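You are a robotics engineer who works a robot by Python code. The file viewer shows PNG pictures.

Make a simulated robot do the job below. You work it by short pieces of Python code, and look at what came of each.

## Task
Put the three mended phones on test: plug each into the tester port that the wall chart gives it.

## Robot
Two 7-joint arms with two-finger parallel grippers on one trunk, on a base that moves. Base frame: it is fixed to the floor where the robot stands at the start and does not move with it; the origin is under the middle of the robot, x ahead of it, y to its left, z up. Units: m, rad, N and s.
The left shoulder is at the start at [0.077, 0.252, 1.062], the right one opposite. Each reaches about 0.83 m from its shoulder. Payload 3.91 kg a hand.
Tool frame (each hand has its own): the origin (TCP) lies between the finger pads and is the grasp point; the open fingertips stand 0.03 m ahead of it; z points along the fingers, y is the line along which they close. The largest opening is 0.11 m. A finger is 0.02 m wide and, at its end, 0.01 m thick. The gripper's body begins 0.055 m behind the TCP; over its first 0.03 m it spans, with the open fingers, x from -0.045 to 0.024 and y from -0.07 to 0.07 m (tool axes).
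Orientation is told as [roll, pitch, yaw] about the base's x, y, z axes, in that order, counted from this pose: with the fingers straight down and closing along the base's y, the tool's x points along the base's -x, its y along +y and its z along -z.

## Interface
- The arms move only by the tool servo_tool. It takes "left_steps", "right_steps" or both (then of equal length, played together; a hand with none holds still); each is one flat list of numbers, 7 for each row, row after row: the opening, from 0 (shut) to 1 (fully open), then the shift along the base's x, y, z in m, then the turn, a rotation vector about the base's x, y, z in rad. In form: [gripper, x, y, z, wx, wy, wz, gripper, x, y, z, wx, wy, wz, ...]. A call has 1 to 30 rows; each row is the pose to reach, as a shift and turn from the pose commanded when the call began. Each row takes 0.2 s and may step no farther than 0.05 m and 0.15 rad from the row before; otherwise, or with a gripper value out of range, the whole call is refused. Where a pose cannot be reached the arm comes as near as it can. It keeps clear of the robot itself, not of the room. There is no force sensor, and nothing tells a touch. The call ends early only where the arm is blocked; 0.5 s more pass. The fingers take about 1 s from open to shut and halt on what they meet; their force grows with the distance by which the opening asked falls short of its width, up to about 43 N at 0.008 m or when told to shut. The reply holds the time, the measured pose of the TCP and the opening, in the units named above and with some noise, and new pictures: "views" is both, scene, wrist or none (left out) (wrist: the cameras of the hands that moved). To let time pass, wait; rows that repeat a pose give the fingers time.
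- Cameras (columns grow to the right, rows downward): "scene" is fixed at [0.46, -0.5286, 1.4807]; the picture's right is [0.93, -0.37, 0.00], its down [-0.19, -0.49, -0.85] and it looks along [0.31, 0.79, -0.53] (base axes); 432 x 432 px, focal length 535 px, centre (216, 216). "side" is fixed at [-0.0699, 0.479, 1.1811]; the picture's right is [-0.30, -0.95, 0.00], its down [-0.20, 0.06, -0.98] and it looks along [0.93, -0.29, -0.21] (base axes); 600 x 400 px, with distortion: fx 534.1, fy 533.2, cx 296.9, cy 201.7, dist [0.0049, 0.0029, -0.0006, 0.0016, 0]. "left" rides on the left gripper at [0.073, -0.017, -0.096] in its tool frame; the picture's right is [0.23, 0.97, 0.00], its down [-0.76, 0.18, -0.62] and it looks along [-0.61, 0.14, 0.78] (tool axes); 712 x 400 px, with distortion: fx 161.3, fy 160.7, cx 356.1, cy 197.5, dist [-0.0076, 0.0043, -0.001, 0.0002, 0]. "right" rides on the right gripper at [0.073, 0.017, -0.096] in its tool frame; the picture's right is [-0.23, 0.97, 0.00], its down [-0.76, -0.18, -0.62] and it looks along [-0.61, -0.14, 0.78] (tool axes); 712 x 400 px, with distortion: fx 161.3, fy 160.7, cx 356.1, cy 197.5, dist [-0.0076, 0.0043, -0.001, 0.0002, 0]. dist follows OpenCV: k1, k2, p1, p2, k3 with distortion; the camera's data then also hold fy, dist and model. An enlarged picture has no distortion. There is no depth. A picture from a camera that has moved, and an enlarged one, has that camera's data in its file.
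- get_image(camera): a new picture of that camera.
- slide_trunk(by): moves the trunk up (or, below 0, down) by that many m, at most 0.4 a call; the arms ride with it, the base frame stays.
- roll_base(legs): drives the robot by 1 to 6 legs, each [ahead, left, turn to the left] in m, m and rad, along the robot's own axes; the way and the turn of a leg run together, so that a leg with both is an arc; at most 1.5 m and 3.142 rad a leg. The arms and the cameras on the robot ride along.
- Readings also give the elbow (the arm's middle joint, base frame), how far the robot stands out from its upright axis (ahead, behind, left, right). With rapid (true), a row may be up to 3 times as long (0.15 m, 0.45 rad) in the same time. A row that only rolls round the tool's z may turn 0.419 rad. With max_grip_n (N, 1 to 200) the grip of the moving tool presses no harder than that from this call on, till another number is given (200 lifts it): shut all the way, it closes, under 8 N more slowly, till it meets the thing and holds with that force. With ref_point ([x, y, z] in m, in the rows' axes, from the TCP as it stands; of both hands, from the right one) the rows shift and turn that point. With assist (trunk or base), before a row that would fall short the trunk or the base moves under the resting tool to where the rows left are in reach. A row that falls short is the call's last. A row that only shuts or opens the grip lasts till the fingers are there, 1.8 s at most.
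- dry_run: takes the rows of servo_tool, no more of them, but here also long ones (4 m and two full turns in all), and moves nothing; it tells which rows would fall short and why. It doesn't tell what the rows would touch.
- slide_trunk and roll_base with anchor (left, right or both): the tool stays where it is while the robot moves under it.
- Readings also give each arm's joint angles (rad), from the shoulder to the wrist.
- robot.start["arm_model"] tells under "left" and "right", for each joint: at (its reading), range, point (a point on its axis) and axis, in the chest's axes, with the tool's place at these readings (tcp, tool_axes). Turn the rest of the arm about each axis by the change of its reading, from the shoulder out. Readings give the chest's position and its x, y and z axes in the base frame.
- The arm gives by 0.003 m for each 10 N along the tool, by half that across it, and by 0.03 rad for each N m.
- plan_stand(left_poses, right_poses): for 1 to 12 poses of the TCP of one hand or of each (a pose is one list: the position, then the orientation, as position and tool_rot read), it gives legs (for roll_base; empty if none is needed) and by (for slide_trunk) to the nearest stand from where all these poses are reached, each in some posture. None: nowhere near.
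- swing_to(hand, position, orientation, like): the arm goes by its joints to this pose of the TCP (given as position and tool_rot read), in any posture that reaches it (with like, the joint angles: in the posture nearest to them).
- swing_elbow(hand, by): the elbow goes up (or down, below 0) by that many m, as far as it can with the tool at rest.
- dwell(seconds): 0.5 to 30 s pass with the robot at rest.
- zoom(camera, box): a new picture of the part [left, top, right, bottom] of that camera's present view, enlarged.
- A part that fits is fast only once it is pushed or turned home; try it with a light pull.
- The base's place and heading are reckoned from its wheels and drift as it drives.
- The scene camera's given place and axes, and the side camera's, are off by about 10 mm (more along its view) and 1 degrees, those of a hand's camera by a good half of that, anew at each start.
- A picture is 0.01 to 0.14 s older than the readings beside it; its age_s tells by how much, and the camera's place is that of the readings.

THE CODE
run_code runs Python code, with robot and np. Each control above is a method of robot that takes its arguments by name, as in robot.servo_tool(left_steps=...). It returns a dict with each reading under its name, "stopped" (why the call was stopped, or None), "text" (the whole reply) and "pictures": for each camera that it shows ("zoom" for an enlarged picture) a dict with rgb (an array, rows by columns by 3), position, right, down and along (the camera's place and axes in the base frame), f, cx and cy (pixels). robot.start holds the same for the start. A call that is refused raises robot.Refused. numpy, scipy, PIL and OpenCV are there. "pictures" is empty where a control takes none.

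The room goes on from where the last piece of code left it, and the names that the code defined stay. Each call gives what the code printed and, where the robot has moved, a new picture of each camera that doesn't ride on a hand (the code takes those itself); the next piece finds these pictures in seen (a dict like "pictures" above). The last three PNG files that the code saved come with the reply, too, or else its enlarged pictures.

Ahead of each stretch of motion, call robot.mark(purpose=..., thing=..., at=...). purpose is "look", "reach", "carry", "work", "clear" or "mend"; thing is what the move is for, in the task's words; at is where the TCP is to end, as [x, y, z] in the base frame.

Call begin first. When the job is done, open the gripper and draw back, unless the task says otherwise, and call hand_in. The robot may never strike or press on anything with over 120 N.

Request:
begin()

```text
The code runs in /workdir/runs/start0.
t: 0.0
left_position: [0.416, 0.3108, 1.1921]
left_tool_rot: [0.002, 0.0, 0.002]
left_opening: 0.1101
left_joint angles: [0.297, 2.368, 0.77, 1.693, 2.393, -1.766, 0.632]
left_elbow: [0.1617, 0.4693, 1.3031]
right_position: [0.4294, -0.041, 1.1735]
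right_tool_rot: [0.001, -0.001, -0.001]
right_opening: 0.11
right_joint angles: [2.609, 0.251, -1.244, 1.496, -1.098, 2.011, -1.71]
right_elbow: [0.3653, -0.3074, 1.2234]
trunk travel left (down, up): [-0.325, 0.189]
robot x, y, heading: [-0.0025, -0.0029, -0.001]
stands out: [0.478, 0.311, 0.551, 0.379]
chest position: [0.0602, 0.001, 1.0725]
chest axes: [[0.8457, 0.0, -0.5337], [0.0, 1.0, 0.0], [0.5337, 0.0, 0.8457]]
at 0 s; pictures: scene, side
```

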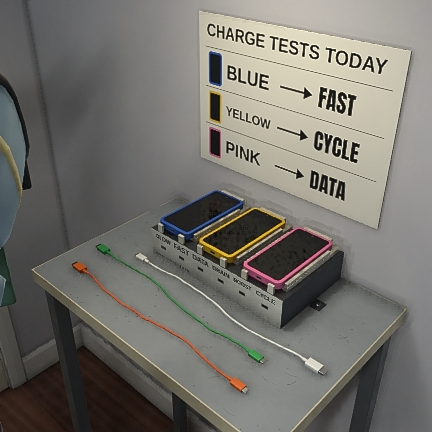

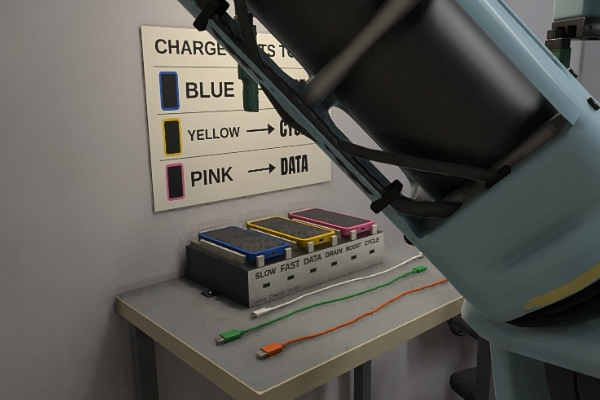

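```python
import numpy as np, cv2, json
from PIL import Image
print(robot.start.keys())
print(robot.start['text'])
print(robot.start['arm_model'])
for k,v in robot.start['pictures'].items():
    print(k,{a:b for a,b in v.items() if a!='rgb'})
def save(p,name):
    Image.fromarray(p['rgb']).save(name)
z1=robot.zoom(camera='scene',box=[140,170,350,380]); 
print(z1.keys(), {a:b for a,b in z1['pictures']['zoom'].items() if a!='rgb'}, z1['pictures']['zoom']['rgb'].shape)
save(z1['pictures']['zoom'],'a.png')
l=robot.get_image(camera='left'); r=robot.get_image(camera='right')
save(l['pictures']['left'],'l.png'); save(r['pictures']['right'],'r.png')
print({a:b for a,b in l['pictures']['left'].items() if a!='rgb'})
```

```text
dict_keys(['stopped', 'text', 't', 'left_position', 'left_tool_rot', 'left_opening', 'left_joint angles', 'left_elbow', 'right_position', 'right_tool_rot', 'right_opening', 'right_joint angles', 'right_elbow', 'trunk travel left (down, up)', 'robot x, y, heading', 'stands out', 'chest position', 'chest axes', 'pictures', 'arm_model'])
t: 0.0
left_position: [0.416, 0.3108, 1.1921]
left_tool_rot: [0.002, 0.0, 0.002]
left_opening: 0.1101
left_joint angles: [0.297, 2.368, 0.77, 1.693, 2.393, -1.766, 0.632]
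left_elbow: [0.1617, 0.4693, 1.3031]
right_position: [0.4294, -0.041, 1.1735]
right_tool_rot: [0.001, -0.001, -0.001]
right_opening: 0.11
right_joint angles: [2.609, 0.251, -1.244, 1.496, -1.098, 2.011, -1.71]
right_elbow: [0.3653, -0.3074, 1.2234]
trunk travel left (down, up): [-0.325, 0.189]
robot x, y, heading: [-0.0025, -0.0029, -0.001]
stands out: [0.478, 0.311, 0.551, 0.379]
chest position: [0.0602, 0.001, 1.0725]
chest axes: [[0.8457, 0.0, -0.5337], [0.0, 1.0, 0.0], [0.5337, 0.0, 0.8457]]
{'left': {'at': [0.29723, 2.36841, 0.76899, 1.69245, 2.39372, -1.76558, 0.63216], 'range': [[-1.15192, 2.96706], [-0.40143, 2.56563], [-2.56563, 2.56563], [0.03491, 2.51327], [-2.86234, 2.86234], [-2.00713, 2.00713], [-3.00197, 3.00197]], 'point': [[0.02, 0.182, 0.0], [0.02, 0.252, 0.0], [-0.0009, 0.3217, 0.0683], [-0.0334, 0.4695, 0.248], [0.018, 0.4316, 0.3285], [0.1363, 0.3107, 0.4511], [0.1657, 0.3107, 0.4046]], 'axis': [[0.0, -1.0, 0.0], [0.9562, 0.0, 0.2928], [0.2096, -0.6984, -0.6843], [0.8119, 0.5143, -0.2762], [-0.5663, 0.5788, -0.5868], [-0.4988, -0.8074, -0.3152], [-0.5341, 0.0, 0.8454]], 'slides': [False, False, False, False, False, False, False], 'tcp': [0.2378, 0.3107, 0.2904], 'tool_axes': [[-0.8454, -0.0011, -0.5341], [-0.0009, 1.0, -0.0005], [0.5341, 0.0, -0.8454]]}, 'right': {'at': [2.60962, 0.25063, -1.2439, 1.49505, -1.09694, 2.00992, -1.71025], 'range': [[-1.15192, 2.96706], [-0.40143, 2.56563], [-2.56563, 2.56563], [0.03491, 2.51327], [-2.86234, 2.86234], [-2.00713, 2.00713], [-3.00197, 3.00197]], 'point': [[0.02, -0.182, 0.0], [0.02, -0.252, 0.0], [0.0691, -0.2768, 0.0834], [0.1788, -0.307, 0.2888], [0.1821, -0.2285, 0.355], [0.157, -0.0413, 0.4443], [0.1864, -0.0413, 0.3978]], 'axis': [[0.0, -1.0, 0.0], [0.8618, 0.0, -0.5073], [0.4914, -0.2481, 0.8349], [-0.8566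, -0.3111, 0.4117], [-0.1199, 0.896, 0.4275], [-0.8374, 0.14, -0.5283], [0.5336, 0.0004, -0.8457]], 'slides': [False, False, False, False, False, False, False], 'tcp': [0.2584, -0.0412, 0.2836], 'tool_axes': [[-0.8457, 0.0009, -0.5336], [0.0006, 1.0, 0.0008], [0.5336, 0.0004, -0.8457]]}}
scene {'position': array([ 0.46  , -0.5286,  1.4807]), 'right': array([ 0.9307, -0.3658,  0.    ]), 'down': array([-0.1933, -0.4917, -0.849 ]), 'along': array([ 0.3106,  0.7902, -0.5284]), 'f': 535.4, 'cx': 216.0, 'cy': 216.0, 'age_s': 0.065}
right {'position': array([ 0.3566, -0.0248,  1.2713]), 'right': array([0.2287, 0.9735, 0.0021]), 'down': array([ 0.7618, -0.1803,  0.6223]), 'along': array([ 0.6061, -0.1407, -0.7827]), 'f': 161.3, 'cx': 356.1, 'cy': 197.5, 'fy': 160.7, 'dist': array([-0.0076,  0.0043, -0.001 ,  0.0002,  0.    ]), 'model': 'radial', 'age_s': 0.021}
left {'position': array([0.3431, 0.2952, 1.2866]), 'right': array([-0.2265,  0.974 , -0.    ]), 'down': array([0.7617, 0.1772, 0.6232]), 'along': array([ 0.6071,  0.1412, -0.782 ]), 'f': 161.3, 'cx': 356.1, 'cy': 197.5, 'fy': 160.7, 'dist': array([-0.0076,  0.0043, -0.001 ,  0.0002,  0.    ]), 'model': 'radial', 'age_s': 0.037}
side {'position': array([-0.0699,  0.479 ,  1.1811]), 'right': array([-0.2994, -0.9541,  0.    ]), 'down': array([-0.2019,  0.0633, -0.9774]), 'along': array([ 0.9325, -0.2926, -0.2116]), 'f': 534.1, 'cx': 296.9, 'cy': 201.7, 'fy': 533.2, 'dist': array([ 0.0049,  0.0029, -0.0006,  0.0016,  0.    ]), 'model': 'radial', 'age_s': 0.091}
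dict_keys(['stopped', 'text', '2.06 times; it has an f, cx and cy of its own', 'pictures']) {'position': array([ 0.46  , -0.5286,  1.4807]), 'right': array([ 0.9307, -0.3658,  0.    ]), 'down': array([-0.1933, -0.4917, -0.849 ]), 'along': array([ 0.3106,  0.7902, -0.5284]), 'f': 1101.4, 'cx': 156.3, 'cy': 94.6, 'age_s': 0.065} (432, 432, 3)
{'position': array([0.3431, 0.2952, 1.2866]), 'right': array([-0.2265,  0.974 , -0.    ]), 'down': array([0.7617, 0.1772, 0.6232]), 'along': array([ 0.6071,  0.1412, -0.782 ]), 'f': 161.3, 'cx': 356.1, 'cy': 197.5, 'fy': 160.7, 'dist': array([-0.0076,  0.0043, -0.001 ,  0.0002,  0.    ]), 'model': 'radial', 'age_s': 0.037}
at 0 s; pictures: a.png, l.png, r.png
```

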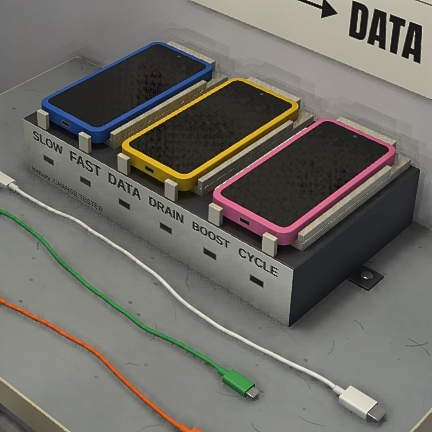

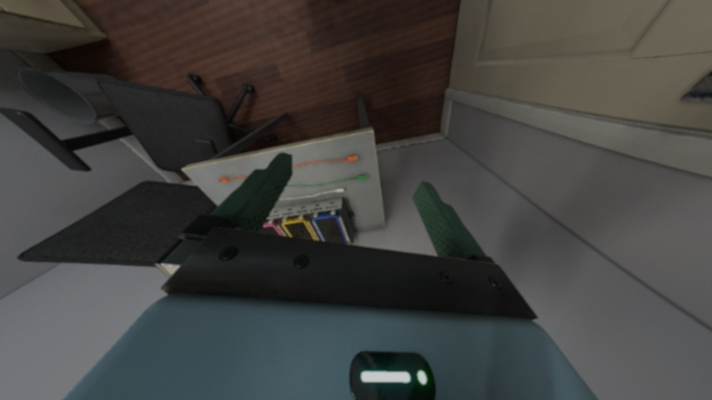

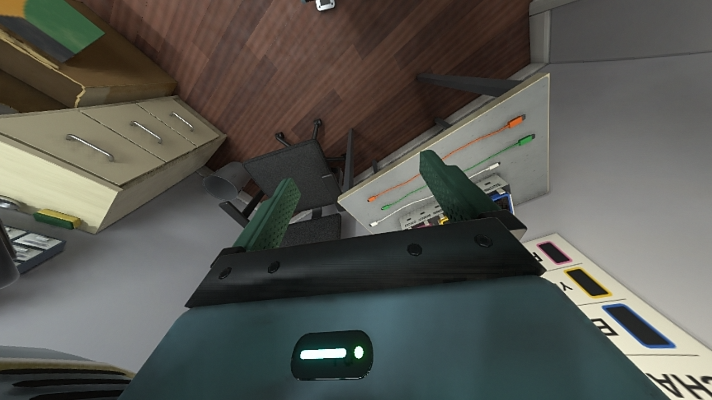

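```python
Z={}
def zm(cam,box,name):
    z=robot.zoom(camera=cam,box=box)['pictures']['zoom']; Z[name]=z; return z
def tile(ps,name,cols=2,sc=1):
    ims=[p['rgb'] for p in ps]
    h=max(i.shape[0] for i in ims); w=max(i.shape[1] for i in ims)
    rows=(len(ims)+cols-1)//cols
    o=np.zeros((rows*h,cols*w,3),np.uint8)
    for k,i in enumerate(ims):
        o[(k//cols)*h:(k//cols)*h+i.shape[0],(k%cols)*w:(k%cols)*w+i.shape[1]]=i
    if sc!=1:o=cv2.resize(o,None,fx=sc,fy=sc,interpolation=cv2.INTER_CUBIC)
    Image.fromarray(o).save(name)
tile([zm('scene',[62,220,154,312],'s1'),zm('scene',[215,325,335,415],'s2'),zm('scene',[145,205,225,285],'s3'),zm('scene',[210,245,290,325],'s4')],'a.png')
tile([zm('side',[205,285,315,365],'d1'),zm('side',[370,235,470,300],'d2'),zm('side',[235,230,335,310],'d3'),zm('side',[300,215,400,285],'d4')],'b.png')
for k,z in Z.items(): print(k,z['rgb'].shape,z['f'],z['cx'],z['cy'])
```

```text
s1 (432, 432, 3) 2514.0 723.1 -18.8
s2 (432, 432, 3) 1927.4 3.6 -338.4
s3 (432, 432, 3) 2891.1 383.4 59.4
s4 (432, 432, 3) 2891.1 32.4 -156.6
d1 (396, 600, 3) 2635.0 482.3 -412.0
d2 (396, 600, 3) 3214.2 -439.6 -198.9
d3 (396, 600, 3) 2637.6 358.9 -140.2
d4 (396, 600, 3) 3011.4 0.9 -75.0
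at 0 s; pictures: a.png, b.png
```

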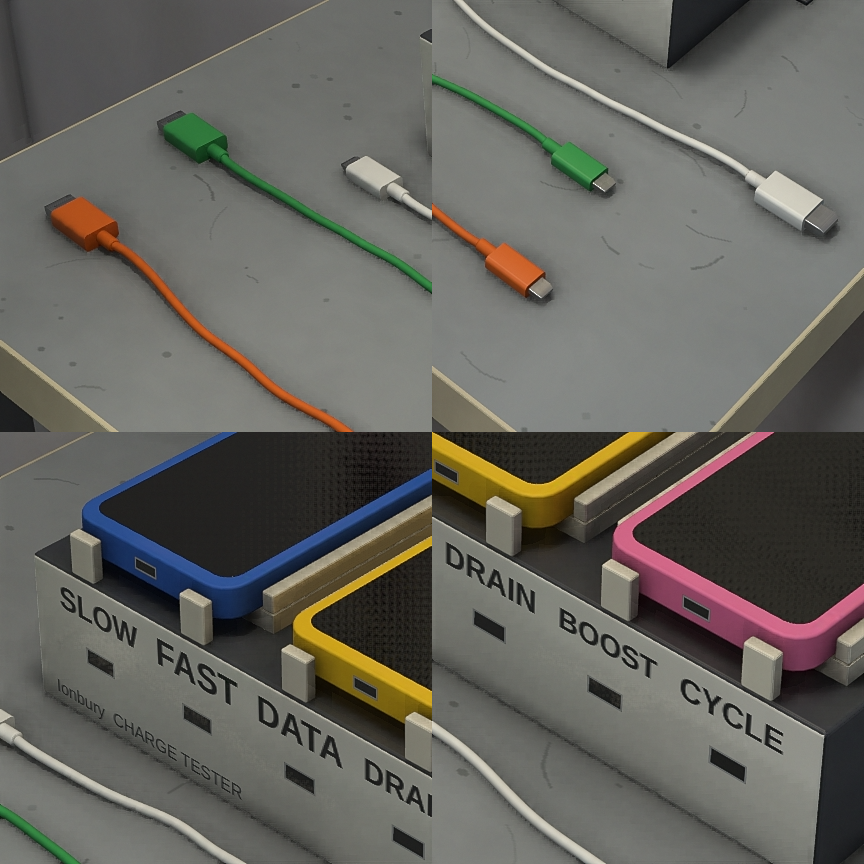

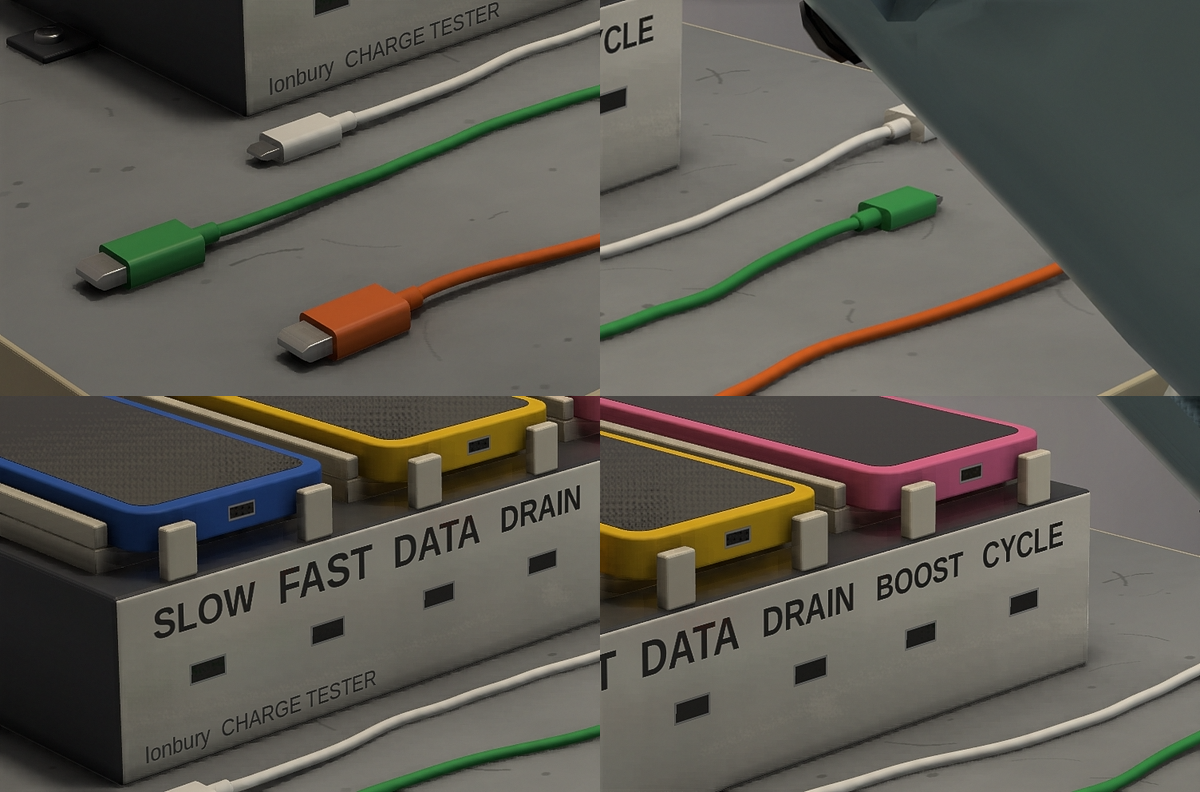

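```python
from scipy.spatial.transform import Rotation as Rot
from scipy.optimize import least_squares
def ray(p,uv):
    d=p['along']+p['right']*(uv[0]-p['cx'])/p['f']+p['down']*(uv[1]-p['cy'])/p.get('fy',p['f'])
    return p['position'],d/np.linalg.norm(d)
def tri(rs):
    A=np.zeros((3,3));b=np.zeros(3)
    for o,d in rs:
        M=np.eye(3)-np.outer(d,d);A+=M;b+=M@o
    x=np.linalg.solve(A,b)
    return x,[np.linalg.norm(np.cross(x-o,d)) for o,d in rs]
def nrm(p,uv): return np.array([(uv[0]-p['cx'])/p['f'],(uv[1]-p['cy'])/p['f']])
pts={'SLOW':(('s3',100,662-432),('d3',208,669-396)),
'FAST':(('s3',197,719-432),('d3',328,630-396)),
'DATA':(('s3',300,778-432),('d3',438,594-396)),
'DRAIN':(('s4',489-432,626-432),('d3',542,561-396)),
'BOOST':(('s4',604-432,693-432),('d4',920-600,635-396)),
'CYCLE':(('s4',728-432,764-432),('d4',1023-600,602-396)),
'blue':(('s3',146,567-432),('d3',242,510-396)),
'yellow':(('s3',365,686-432),('d3',478,445-396)),
'pink':(('s4',696-432,607-432),('d4',971-600,473-396)),
'TL':(('s3',35,553-432),('d3',117,601-396)),
'BL':(('s3',43,697-432),('d3',124,784-396)),
'TR':(('s4',824-432,734-432),('d4',1089-600,493-396)),
'BR':(('s2',668-432,68),('d4',1086-600,664-396)),
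'gA':(('s1',194,130),('d1',152,240)),
'oA':(('s1',83,215),('d1',354,305)),
'wC':(('s1',373,171),('d1',301,128)),
'gC':(('s2',581-432,160),('d2',898-600,199)),
}
for k,(a,b) in pts.items():
    x,e=tri([ray(Z[a[0]],a[1:]),ray(Z[b[0]],b[1:])]); print(k,x.round(4),np.round(e,4))
```

```text
SLOW [0.6747 0.2936 0.8846] [0.0006 0.0006]
FAST [0.6962 0.2485 0.8847] [0.0007 0.0007]
DATA [0.7179 0.2038 0.8848] [0.0006 0.0006]
DRAIN [0.7389 0.1586 0.885 ] [0.0006 0.0006]
BOOST [0.76   0.1136 0.8851] [0.0003 0.0003]
CYCLE [0.7815 0.0684 0.8854] [0. 0.]
blue [0.6892 0.2788 0.9303] [0.0002 0.0002]
yellow [0.734  0.1847 0.9307] [0. 0.]
pink [0.7785 0.0896 0.9313] [0.0002 0.0002]
TL [0.6614 0.3247 0.9149] [0.0002 0.0002]
BL [0.6605 0.3228 0.8552] [0.0022 0.0022]
TR [0.7966 0.0387 0.9159] [0.0005 0.0005]
BR [0.7966 0.0376 0.8566] [0.0005 0.0005]
gA [0.5713 0.3684 0.8633] [0.0018 0.0018]
oA [0.5181 0.3264 0.8636] [0.0027 0.0027]
wC [0.6346 0.313  0.8617] [0.0011 0.0011]
gC [ 0.7334 -0.0034  0.8626] [0. 0.]
at 0 s; pictures: none, as the robot has not moved
```

```python
S0=robot.start['pictures']['scene']; D0=robot.start['pictures']['side']
def onz(p,uv,z):
    o,d=ray(p,uv); return o+d*(z-o[2])/d[2]
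for n,uv in [('FL',(32,269)),('BL',(176,199)),('BR',(408,306)),('R',(298,432)),('F',(240,432))]:
    print(n,onz(S0,uv,0.856).round(3))
for n,uv in [('FL',(256,394)),('BL',(116,297))]:
    print(n,onz(D0,uv,0.856).round(3))
for n,(k,u,v) in {'oC':('s2',516-432,264),'gC':('s2',581-432,160),'wA':('s2',790-432,192)}.items():
    print(n,onz(Z[k],(u,v),0.863).round(4))
tile([zm('scene',[62,235,134,307],'p1'),zm('scene',[110,225,182,297],'p2'),zm('scene',[210,340,282,412],'p3'),zm('scene',[275,330,347,402],'p4')],'a.png',sc=1.5)
tile([zm('side',[200,310,300,376],'q1'),zm('side',[225,280,325,346],'q2')],'b.png',cols=1,sc=2)
```

```text
FL [0.431 0.356 0.856]
BL [0.768 0.509 0.856]
BR [1.03  0.008 0.856]
R [ 0.729 -0.144  0.856]
F [ 0.657 -0.116  0.856]
FL [0.439 0.366 0.856]
BL [0.77  0.514 0.856]
oC [ 0.6849 -0.0451  0.863 ]
gC [ 0.7332 -0.0038  0.863 ]
wA [ 0.8074 -0.0523  0.863 ]
at 0 s; pictures: a.png, b.png
```

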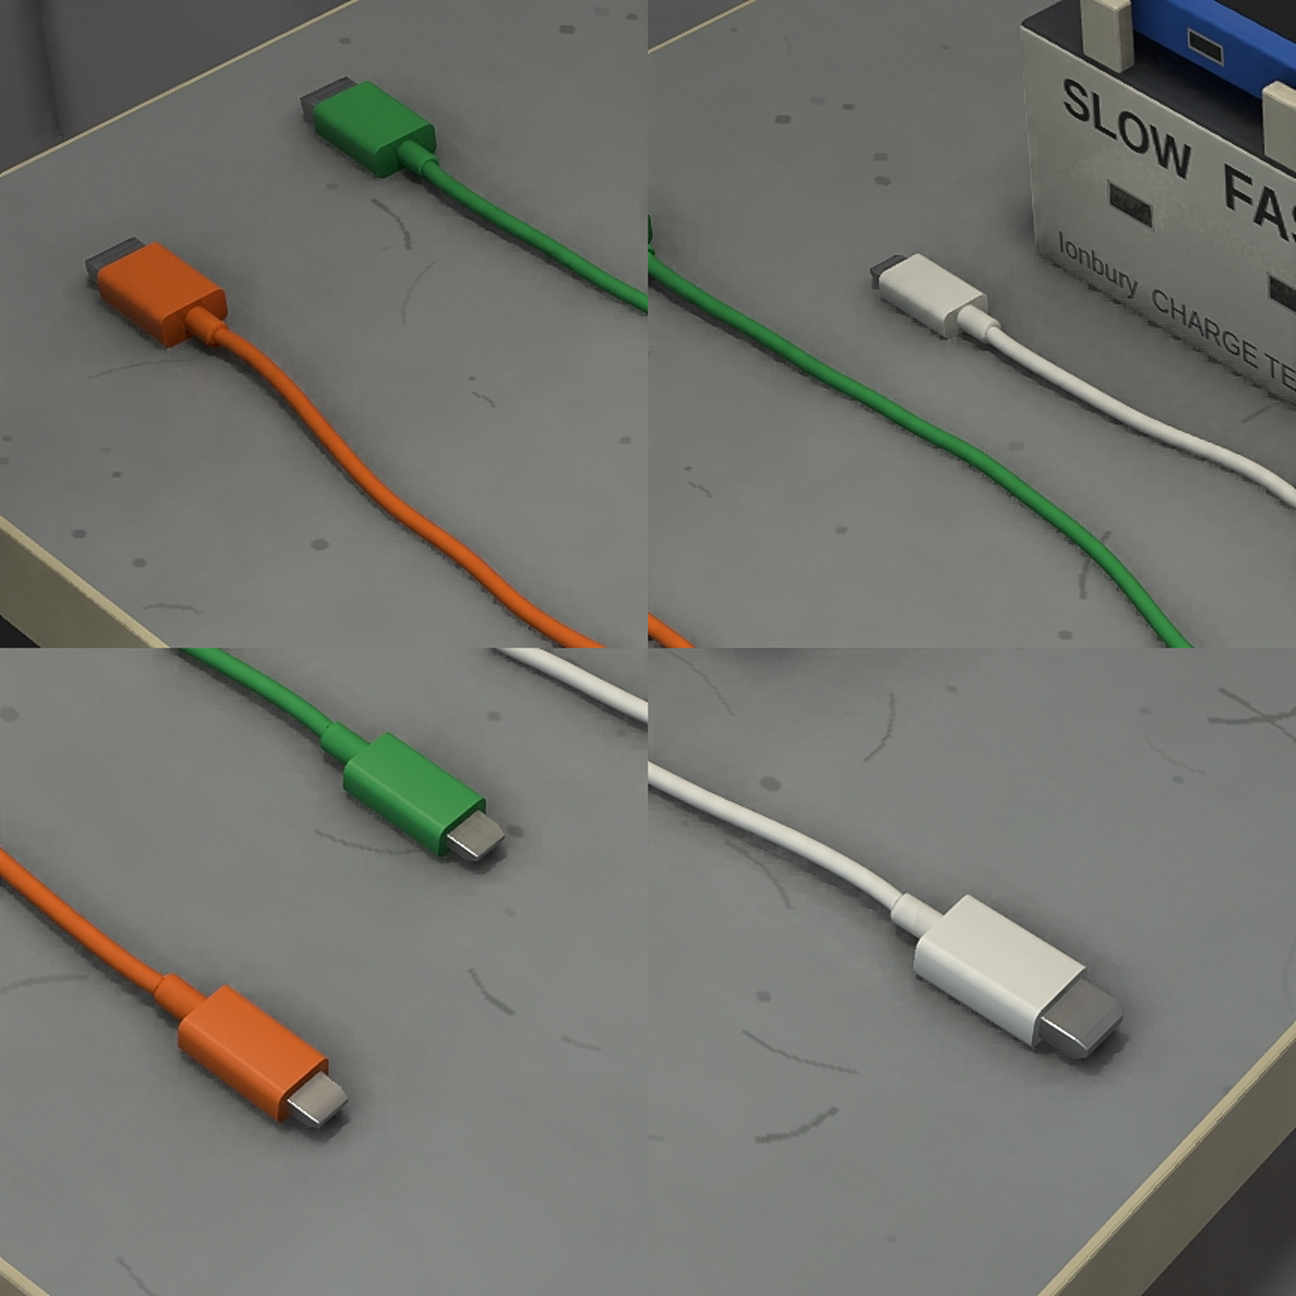

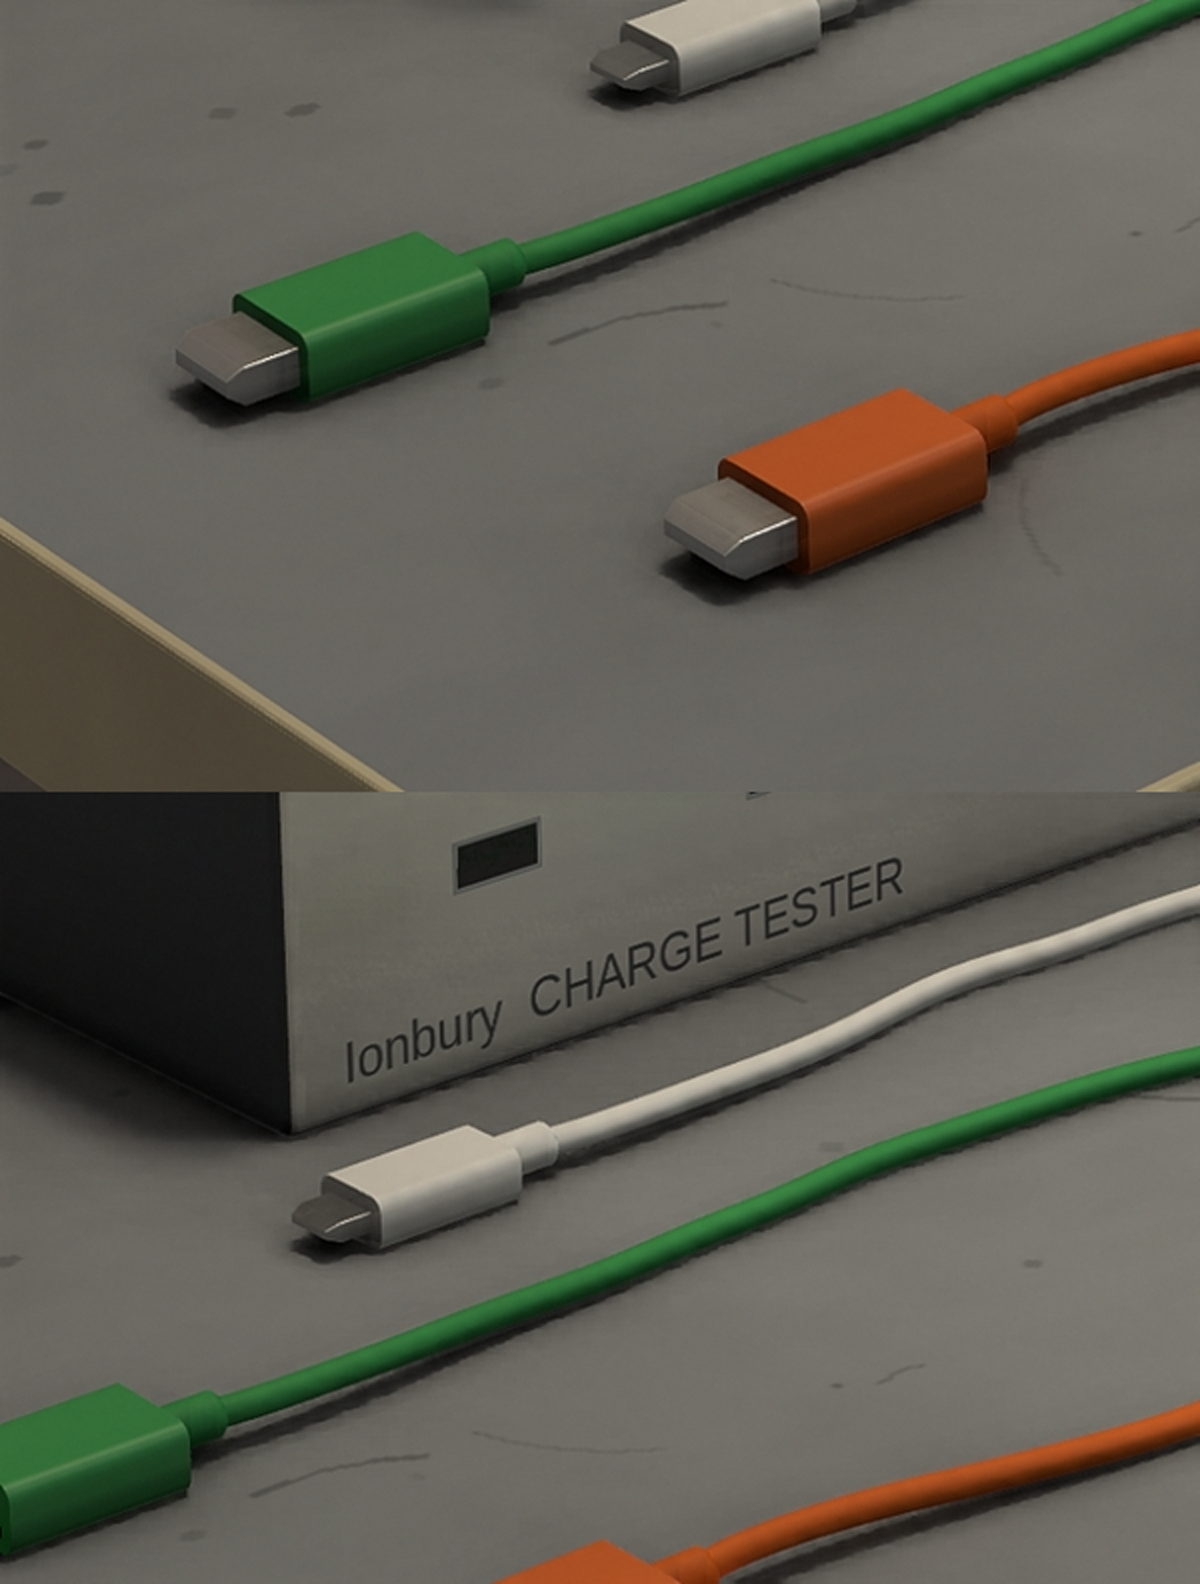

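```python
def proj(p,X):
    X=np.atleast_2d(X)-p['position']
    z=X@p['along']; x=X@p['right']/z; y=X@p['down']/z
    return np.stack([p['cx']+p['f']*x,p['cy']+p.get('fy',p['f'])*y],-1)
SZ={'scene':(432,432),'side':(600,400),'left':(712,400),'right':(712,400)}
def zat(cam,uv,k=6):
    W,H=SZ[cam]; w=W/k; h=H/k
    l=int(round(np.clip(uv[0]-w/2,0,W-w))); t=int(round(np.clip(uv[1]-h/2,0,H-h)))
    return robot.zoom(camera=cam,box=[l,t,min(W,l+int(round(w))),min(H,t+int(round(h)))])['pictures']['zoom']
P0={k:tri([ray(Z[a[0]],a[1:]),ray(Z[b[0]],b[1:])])[0] for k,(a,b) in pts.items()}
ports=['SLOW','FAST','DATA','DRAIN','BOOST','CYCLE','blue','yellow','pink']
crops=[];PZ={}
for cam,C in (('scene',S0),('side',D0)):
    for k in ports:
        z=zat(cam,proj(C,P0[k])[0]); PZ[cam,k]=z
        u,v=proj(z,P0[k])[0].astype(int)
        crops.append({'rgb':cv2.resize(z['rgb'][v-30:v+30,u-30:u+30],None,fx=4,fy=4,interpolation=cv2.INTER_CUBIC)})
tile(crops,'a.png',cols=6)
print([(z['f'],z['cx'],z['cy'],z['rgb'].shape) for z in list(PZ.values())[8:11]])
```

```text
[(3212.3, -42.0, -156.0, (432, 432, 3)), (3146.6, 476.4, -296.9, (396, 600, 3)), (3146.6, 334.9, -249.8, (396, 600, 3))]
at 0 s; pictures: a.png
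```

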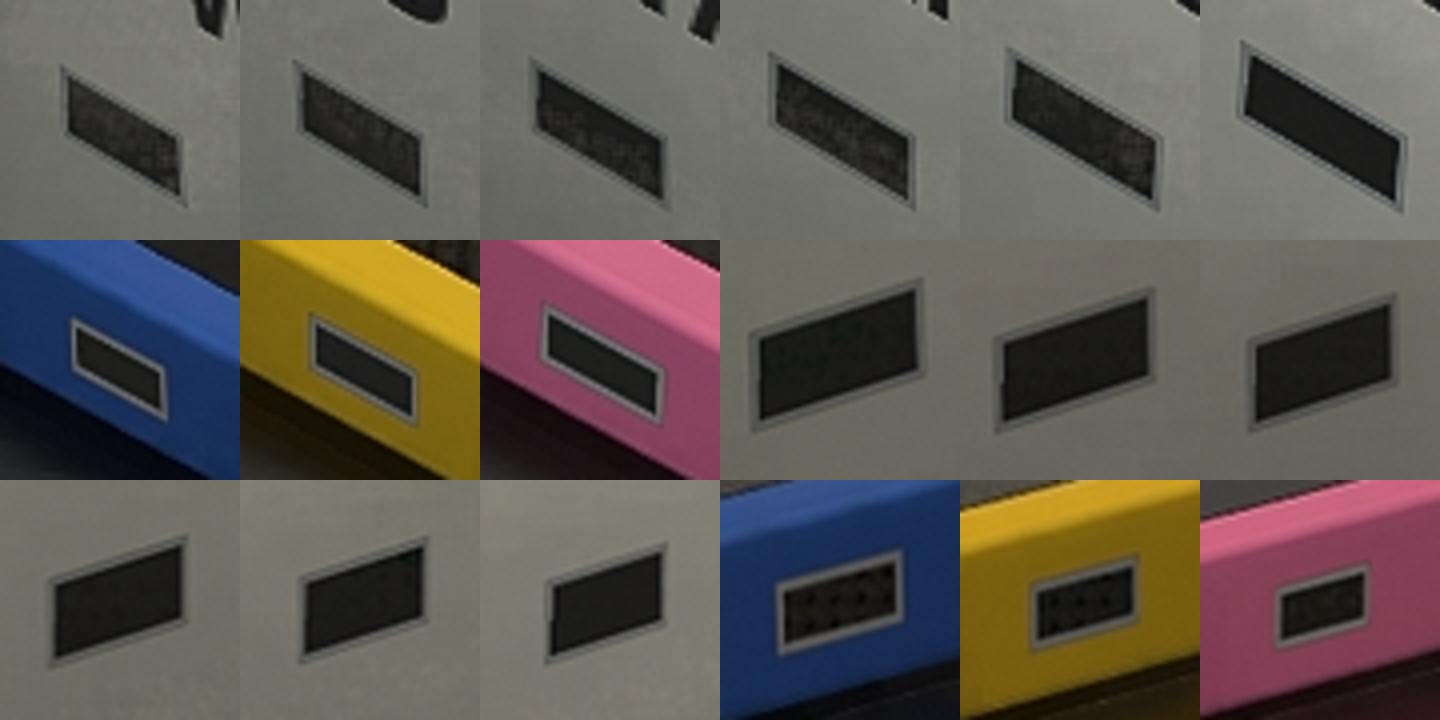

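```python
from scipy import ndimage as ndi
def port_c(z,uv,R=30,up=4):
    u,v=np.round(uv).astype(int)
    c=cv2.resize(z['rgb'][v-R:v+R,u-R:u+R],None,fx=up,fy=up,interpolation=cv2.INTER_CUBIC).astype(float)
    g=cv2.GaussianBlur(c.max(2),(0,0),1.5)
    ctr=g[R*up-40:R*up+40,R*up-40:R*up+40]
    lo=np.percentile(ctr,15); hi=np.percentile(g,75)
    m=g<(lo*0.45+min(hi,115)*0.55)
    lab,n=ndi.label(m)
    best=None
    for i in range(1,n+1):
        mm=ndi.binary_fill_holes(lab==i)
        if mm.sum()<800: continue
        yy,xx=np.nonzero(mm); d=np.hypot(xx.mean()-R*up,yy.mean()-R*up)
        if best is None or d<best[0]: best=(d,(xx.mean()+.5)/up+u-R,(yy.mean()+.5)/up+v-R,mm.sum()/up**2)
    return np.array(best[1:3]),best[3]
OBS={'scene':{},'side':{}}
for (cam,k),z in PZ.items():
    c,a=port_c(z,proj(z,P0[k])[0]); OBS[cam][k]=nrm(z,c); print(cam,k,c.round(2),a)
# landmarks
LM={'TL':(proj(S0,P0['TL'])[0],proj(D0,P0['TL'])[0]),'TR':(proj(S0,P0['TR'])[0],proj(D0,P0['TR'])[0]),
'BL':(proj(S0,P0['BL'])[0],proj(D0,P0['BL'])[0]),'BR':(proj(S0,P0['BR'])[0],proj(D0,P0['BR'])[0]),
'tFL':((32,269),(256,394)),'cTL':((199,11),(140,26)),'cBL':((200,157),(154,211)),'cBR':((377,229),(331,181))}
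crops=[];LZ={}
for k,uvs in LM.items():
    for cam,C,uv in (('scene',S0,uvs[0]),('side',D0,uvs[1])):
        z=zat(cam,uv)
        d=ray(C,uv)[1]; u,v=proj(z,C['position']+d)[0].astype(int)
        u=int(np.clip(u,40,z['rgb'].shape[1]-40)); v=int(np.clip(v,40,z['rgb'].shape[0]-40))
        LZ[cam,k]=(z,u-40,v-40)
        c=z['rgb'][v-40:v+40,u-40:u+40].astype(float); c=np.clip(c*1.4,0,255).astype(np.uint8)
        crops.append({'rgb':cv2.resize(c,None,fx=4,fy=4,interpolation=cv2.INTER_CUBIC)})
tile(crops,'a.png',cols=4)
```

```text
scene SLOW [213.83 221.12] 414.875
scene FAST [213.21 217.51] 460.3125
scene DATA [213.02 217.61] 497.625
scene DRAIN [213.65 215.71] 528.1875
scene BOOST [215.99 218.51] 571.625
scene CYCLE [214.61 219.9 ] 617.75
scene blue [215.67 217.26] 195.75
scene yellow [213.92 218.59] 253.9375
scene pink [215.61 214.16] 294.75
side SLOW [296.39 196.76] 846.9375
side FAST [297.79 198.03] 760.5
side DATA [300.73 196.76] 687.5
side DRAIN [300.54 198.47] 626.125
side BOOST [297.94 197.09] 553.125
side CYCLE [299.62 198.01] 496.0625
side blue [300.97 195.62] 365.0
side yellow [301.27 194.82] 313.4375
side pink [303.6 198.6] 242.1875
at 0 s; pictures: a.png
```

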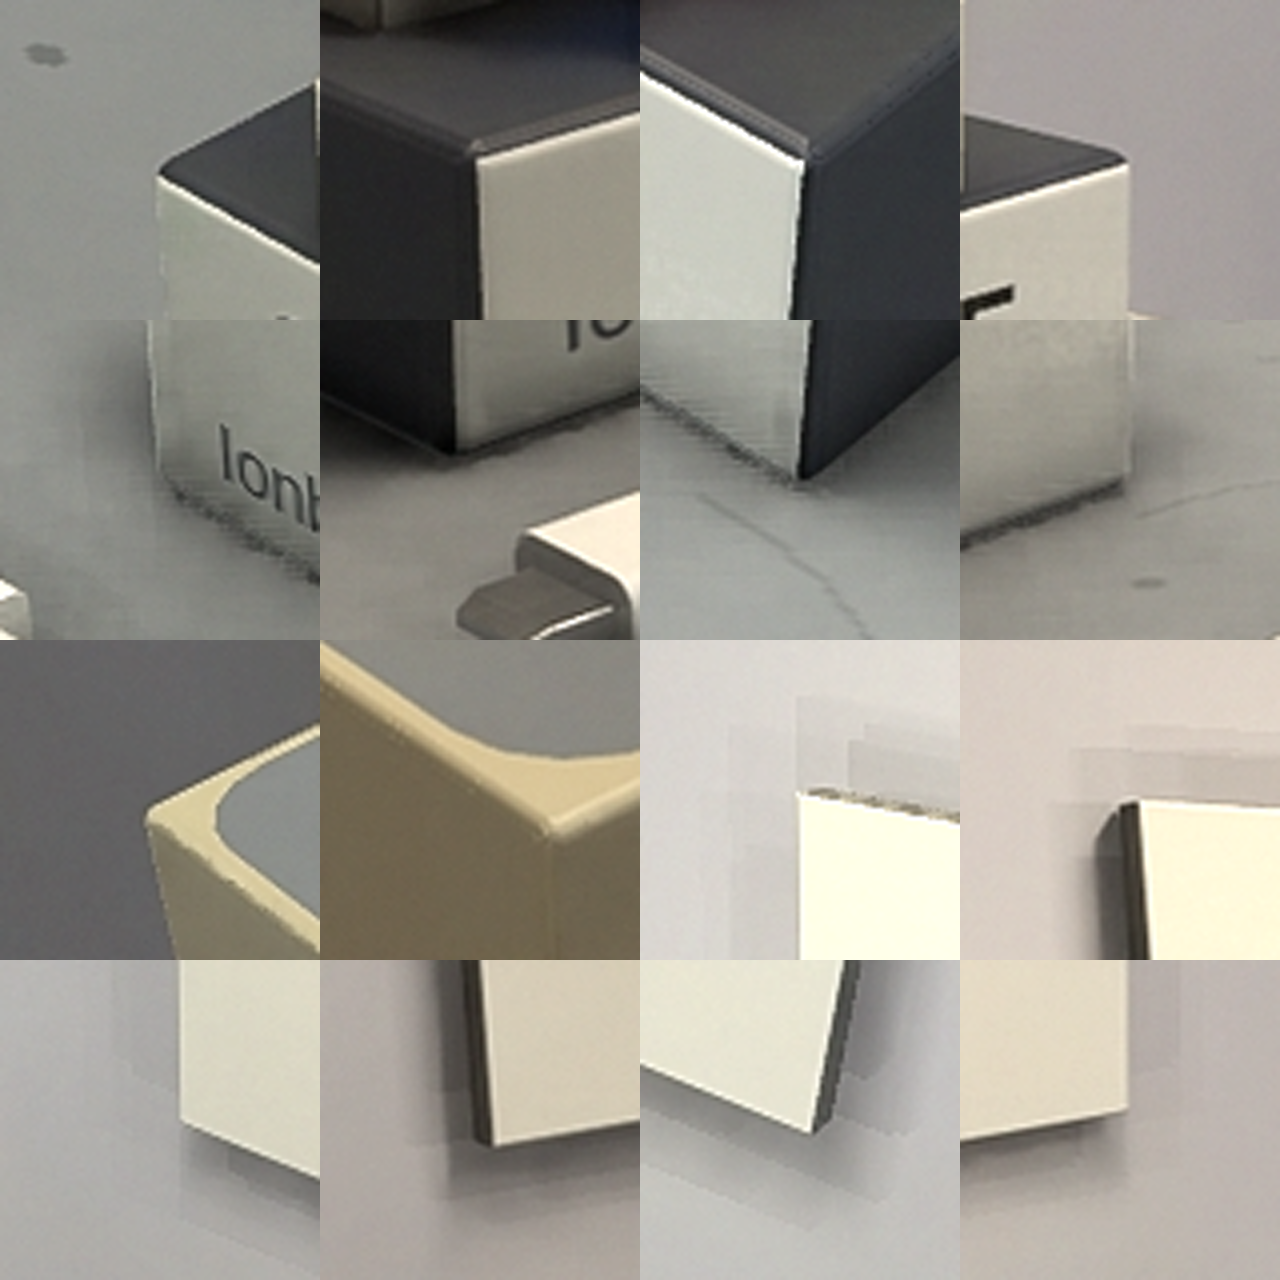

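```python
click={'TL':((158,176),(478-320,162)),'TR':((804-640,161),(1129-960,164)),'BL':((160,482-320),(457-320,453-320)),'BR':((803-640,481-320),(1127-960,483-320)),
'tFL':((147,817-640),(551-320,826-640)),'cTL':((798-640,795-640),(1140-960,801-640)),'cBL':((181,1118-960),(495-320,1146-960)),'cBR':((812-640,1133-960),(1127-960,1109-960))}
for k,(a,b) in click.items():
    for cam,c in (('scene',a),('side',b)):
        z,u0,v0=LZ[cam,k]; OBS[cam][k]=nrm(z,(u0+c[0]/4,v0+c[1]/4))
def camR(C): 
    M=np.stack([C['right'],C['down'],C['along']],1); U,_,Vt=np.linalg.svd(M); return U@Vt
def npro(pos,R,X):
    q=(np.atleast_2d(X)-pos)@R; return q[:,:2]/q[:,2:3]
for k in OBS['scene']:
    rs=[]
    for cam,C in (('scene',S0),('side',D0)):
        d=camR(C)@np.r_[OBS[cam][k],1]; rs.append((C['position'],d/np.linalg.norm(d)))
    x,e=tri(rs); P0[k]=x; print(k,x.round(4),np.round(e[0],4))
tile([zm('side',[200,55,300,121],'f1'),zm('side',[500,20,600,86],'f2'),zm('scene',[0,240,72,312],'f3'),zm('right',[400,135,519,202],'f4'),zm('right',[230,165,349,232],'f5'),zm('left',[230,140,349,207],'f6')],'a.png')
```

```text
SLOW [0.6749 0.2935 0.8843] 0.0008
FAST [0.6963 0.2486 0.8843] 0.0007
DATA [0.7177 0.2036 0.8844] 0.0005
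DRAIN [0.7389 0.1586 0.8847] 0.0004
BOOST [0.7602 0.1134 0.8849] 0.0002
CYCLE [0.7813 0.0682 0.8852] 0.0
blue [0.689  0.2788 0.9301] 0.0004
yellow [0.7339 0.1843 0.9304] 0.0002
pink [0.7785 0.0894 0.9311] 0.0001
TL [0.6612 0.3247 0.9144] 0.0006
TR [0.7966 0.0382 0.916 ] 0.0003
BL [0.6608 0.3235 0.8558] 0.0012
BR [0.7964 0.0374 0.8568] 0.0003
tFL [0.4319 0.3614 0.855 ] 0.0041
cTL [0.8123 0.452  1.2752] 0.0045
cBL [0.8088 0.4475 0.9822] 0.002
cBR [0.9869 0.0713 0.9845] 0.0017
at 0 s; pictures: a.png
```

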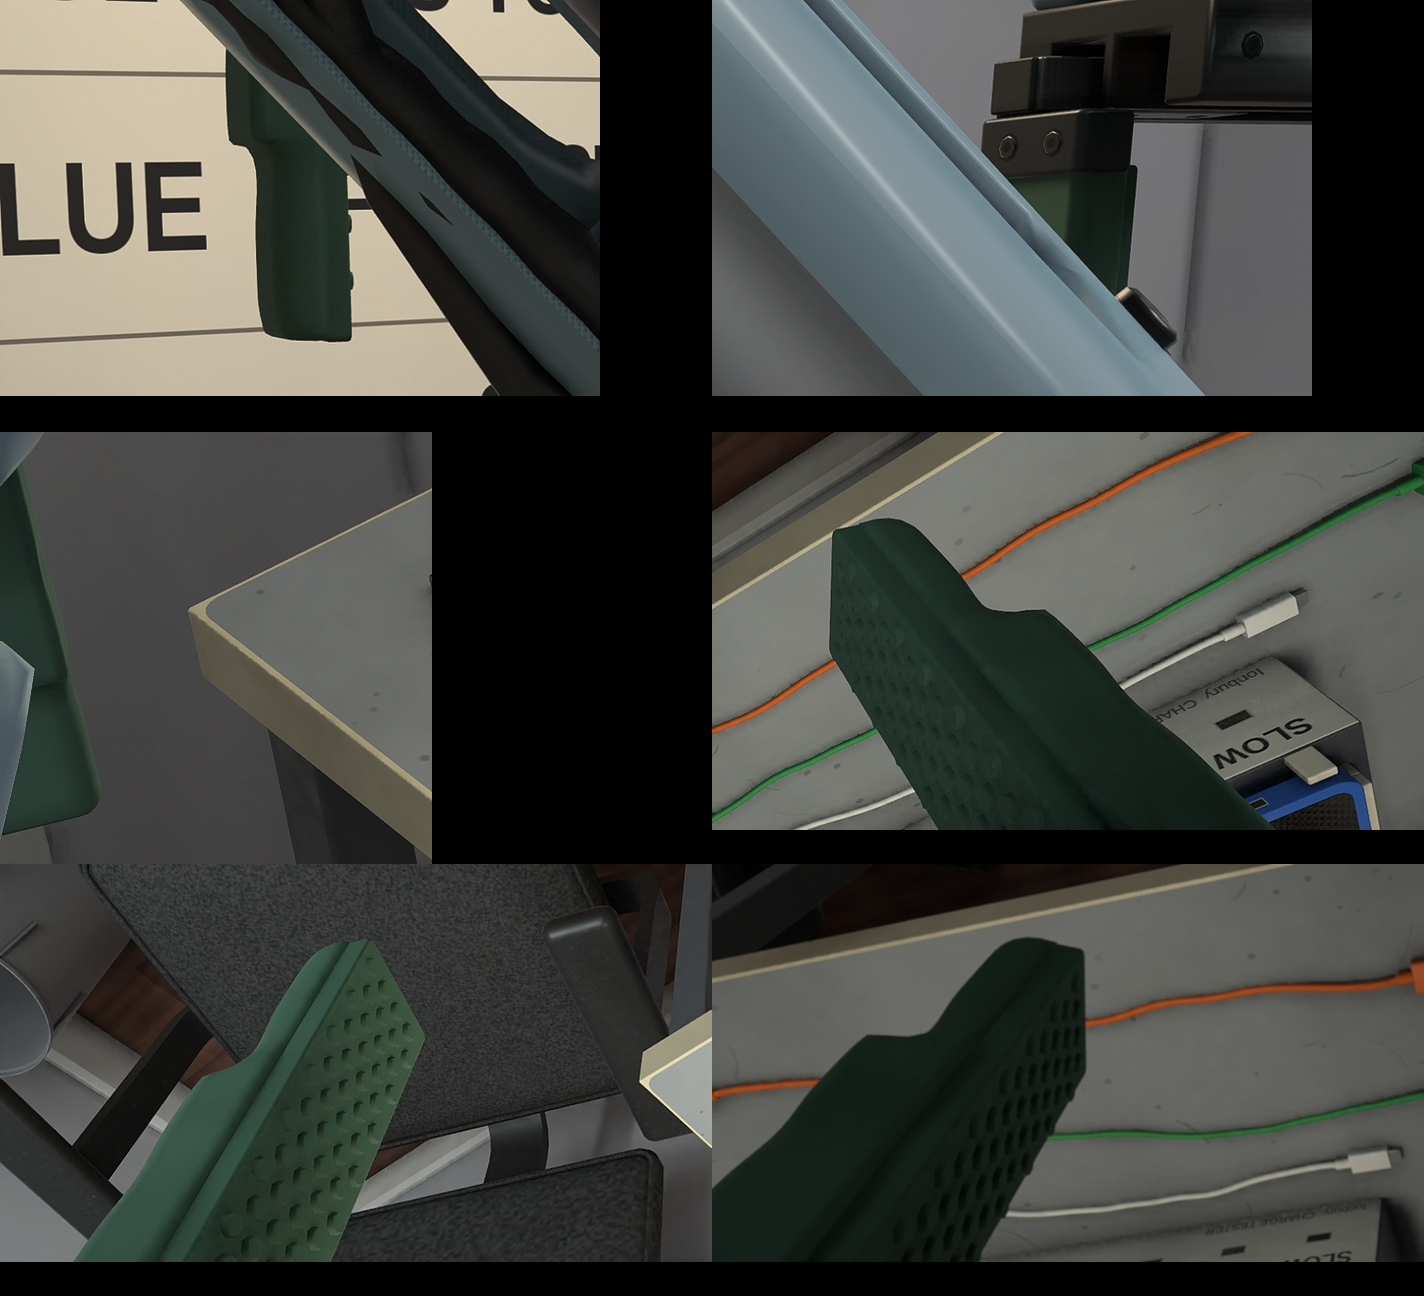

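```python
R0=np.diag([-1.,1,-1])
def toolR(rpy): return Rot.from_euler('xyz',rpy).as_matrix()@R0
def Rz(a): return Rot.from_rotvec([0,0,a]).as_matrix()
psi=np.arctan2(*(np.array([P0['CYCLE'][0]-P0['SLOW'][0],P0['SLOW'][1]-P0['CYCLE'][1]])))
print(np.degrees(psi))
def T2B(x): return P0['SLOW']+Rz(psi)@np.array(x,float)
def B2T(x): return Rz(psi).T@(np.array(x)-P0['SLOW'])
for k,x in P0.items(): print(k,B2T(x).round(4))
def pose(n,l,z,yaw): return list(T2B([n,l,z]).round(4))+[0,0,round(psi+np.radians(yaw),3)]
Lp=[pose(-.062,.112,.002,90),pose(-.128,.097,.002,90),pose(-.028,.035,.002,90),pose(-.015,-.05,.026,0),pose(-.015,-.1,.026,0),pose(-.01,-.124,.072,0)]
Rp=[pose(-.028,-.369,.002,-90),pose(-.074,-.293,.002,-90),pose(-.136,-.31,.002,-90),pose(-.015,-.25,.026,0),pose(-.01,-.229,.072,0),pose(-.01,-.019,.072,0)]
Lp=[[float(a) for a in p] for p in Lp];Rp=[[float(a) for a in p] for p in Rp]
print(robot.plan_stand(left_poses=Lp,right_poses=Rp)['text'])
print(robot.plan_stand(left_poses=Lp+Rp)['text'])
print(robot.plan_stand(right_poses=Lp+Rp)['text'])
r=robot.get_image(camera='right')['pictures']['right']; l=robot.get_image(camera='left')['pictures']['left']
tile([zm('right',[170,90,370,260],'o1'),zm('left',[0,40,300,280],'o2')],'a.png',cols=2)
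```

```text
25.27091331591027
SLOW [0. 0. 0.]
FAST [ 0.0002 -0.0497  0.0001]
DATA [ 0.0003 -0.0995  0.0002]
DRAIN [ 0.0003 -0.1493  0.0004]
BOOST [ 0.0002 -0.1992  0.0007]
CYCLE [-0.     -0.2491  0.001 ]
blue [ 0.0065 -0.0193  0.0458]
yellow [ 0.0067 -0.1239  0.0462]
pink [ 0.0065 -0.2288  0.0468]
TL [0.0009 0.0341 0.0301]
BL [ 0.0001  0.0332 -0.0284]
TR [ 0.001  -0.2827  0.0317]
BR [ 0.0005 -0.2834 -0.0275]
gA [-0.0618  0.112  -0.0209]
oA [-0.1277  0.0967 -0.0206]
wC [-0.0281  0.0349 -0.0225]
gC [-0.0738 -0.2935 -0.0217]
tFL [-0.1907  0.1652 -0.0292]
cTL [0.1919 0.0847 0.391 ]
cBL [0.1868 0.0821 0.0979]
cBR [ 0.1872 -0.3341  0.1002]
legs: [[0.225, 0.075, 0.0], [0.0, 0.0, 0.262]]
by: 0.0
legs: [[0.225, -0.15, 0.0]]
by: 0.0
legs: [[0.225, 0.15, 0.0], [0.0, 0.0, 0.262]]
by: 0.0
at 0 s; pictures: scene, side, a.png
```

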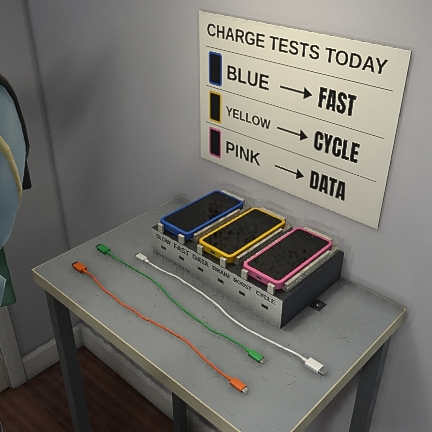

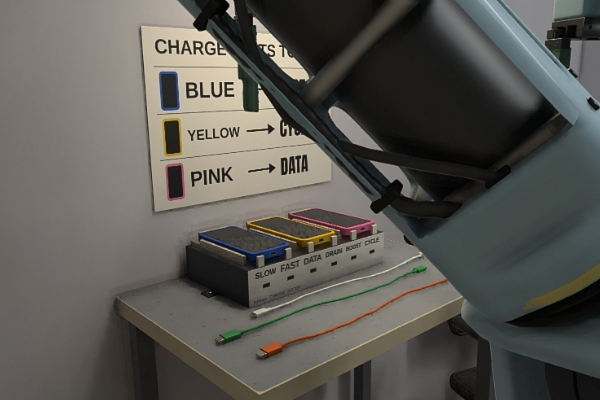

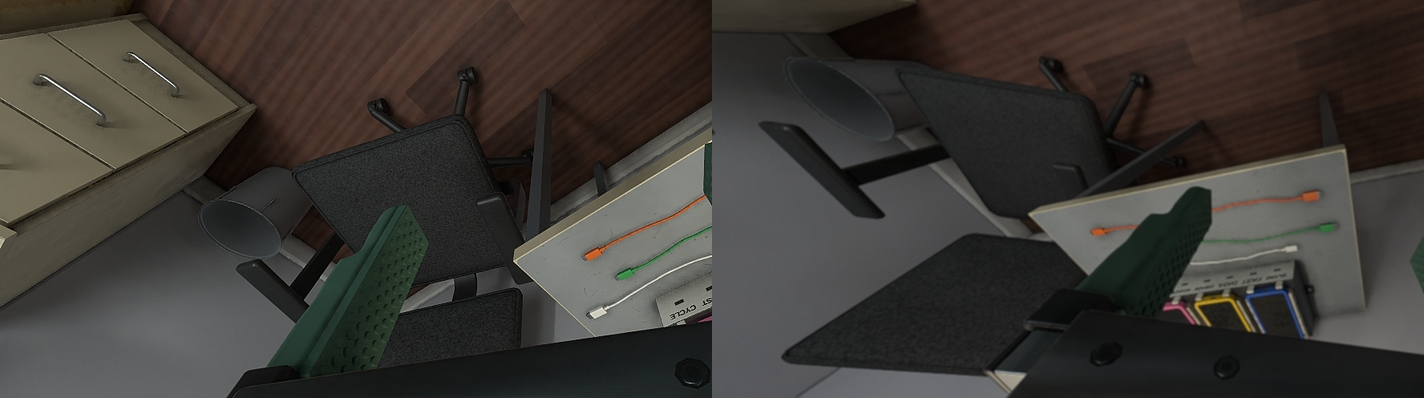

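```python
for n,a,b in [('seat FL',(465,115),(1092-712,98)),('seat FR',(292,168),(897-712,70)),('wheel1',(467,72),(1138-712,78)),('wheel2',(376,104),(1050-712,62)),('leg',(548,90),(1203-712,122)),('arm',(478,198),(1055-712,166)),('tFR',(515,262),(1030-712,213)),('back',(520,290),(1052-712,238))]:
    x,e=tri([ray(Z['o1'],a),ray(Z['o2'],b)]); print(n,x.round(3),B2T(x).round(3),np.round(e[0],3))
print('wall L', B2T(onz(l,(447,135),0)).round(3), B2T(onz(l,(455,92),0)).round(3), B2T(onz(l,(712,135),0)).round(3))
AM=robot.start['arm_model']
def fk(side,q):
    m=AM[side]; T=np.eye(4); pts_=[]
    for i in range(7):
        p=np.array(m['point'][i]); a=np.array(m['axis'][i]); a=a/np.linalg.norm(a)
        pts_.append(T[:3,:3]@p+T[:3,3])
        R=Rot.from_rotvec(a*(q[i]-m['at'][i])).as_matrix()
        S=np.eye(4);S[:3,:3]=R;S[:3,3]=p-R@p; T=T@S
    return T[:3,:3]@np.array(m['tcp'])+T[:3,3], T[:3,:3]@np.array(m['tool_axes']).T, np.array(pts_)
cp=np.array(robot.start['chest position']); cR=np.array(robot.start['chest axes']).T
for s in ('left','right'):
    p,R,J=fk(s,robot.start[s+'_joint angles']); print(s,(cp+cR@p).round(4),(cR@R).round(3),(cp+J@cR.T).round(3))
```

```text
seat FL [ 0.585 -0.284  0.435] [-0.328 -0.484 -0.449] 0.002
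seat FR [ 0.604 -0.698  0.485] [-0.487 -0.866 -0.399] 0.012
wheel1 [ 0.572 -0.343  0.075] [-0.364 -0.532 -0.809] 0.008
wheel2 [ 0.598 -0.664  0.053] [-0.478 -0.834 -0.832] 0.008
leg [ 0.688 -0.126  0.025] [-0.168 -0.385 -0.859] 0.006
arm [ 0.679 -0.247  0.666] [-0.227 -0.491 -0.218] 0.008
tFR [ 0.692 -0.165  0.849] [-0.181 -0.422 -0.035] 0.001
back [ 0.783 -0.189  0.809] [-0.108 -0.482 -0.075] 0.0
wall L [ 0.242  0.75  -0.884] [-0.044  0.766 -0.884] [ 0.677  2.767 -0.884]
left [0.4162 0.3117 1.1912] [[-1.    -0.     0.001]
 [-0.     1.     0.001]
 [-0.001  0.001 -1.   ]] [[0.077 0.183 1.062]
 [0.077 0.253 1.062]
 [0.096 0.323 1.131]
 [0.164 0.471 1.3  ]
 [0.251 0.433 1.341]
 [0.416 0.312 1.381]
 [0.416 0.312 1.326]]
right [ 0.4302 -0.0405  1.1741] [[-1.     0.001  0.   ]
 [ 0.001  1.    -0.001]
 [-0.    -0.001 -1.   ]] [[ 0.077 -0.181  1.062]
 [ 0.077 -0.251  1.062]
 [ 0.163 -0.276  1.106]
 [ 0.366 -0.306  1.221]
 [ 0.404 -0.228  1.275]
 [ 0.43  -0.04   1.364]
 [ 0.43  -0.04   1.309]]
at 0 s; pictures: none, as the robot has not moved
```

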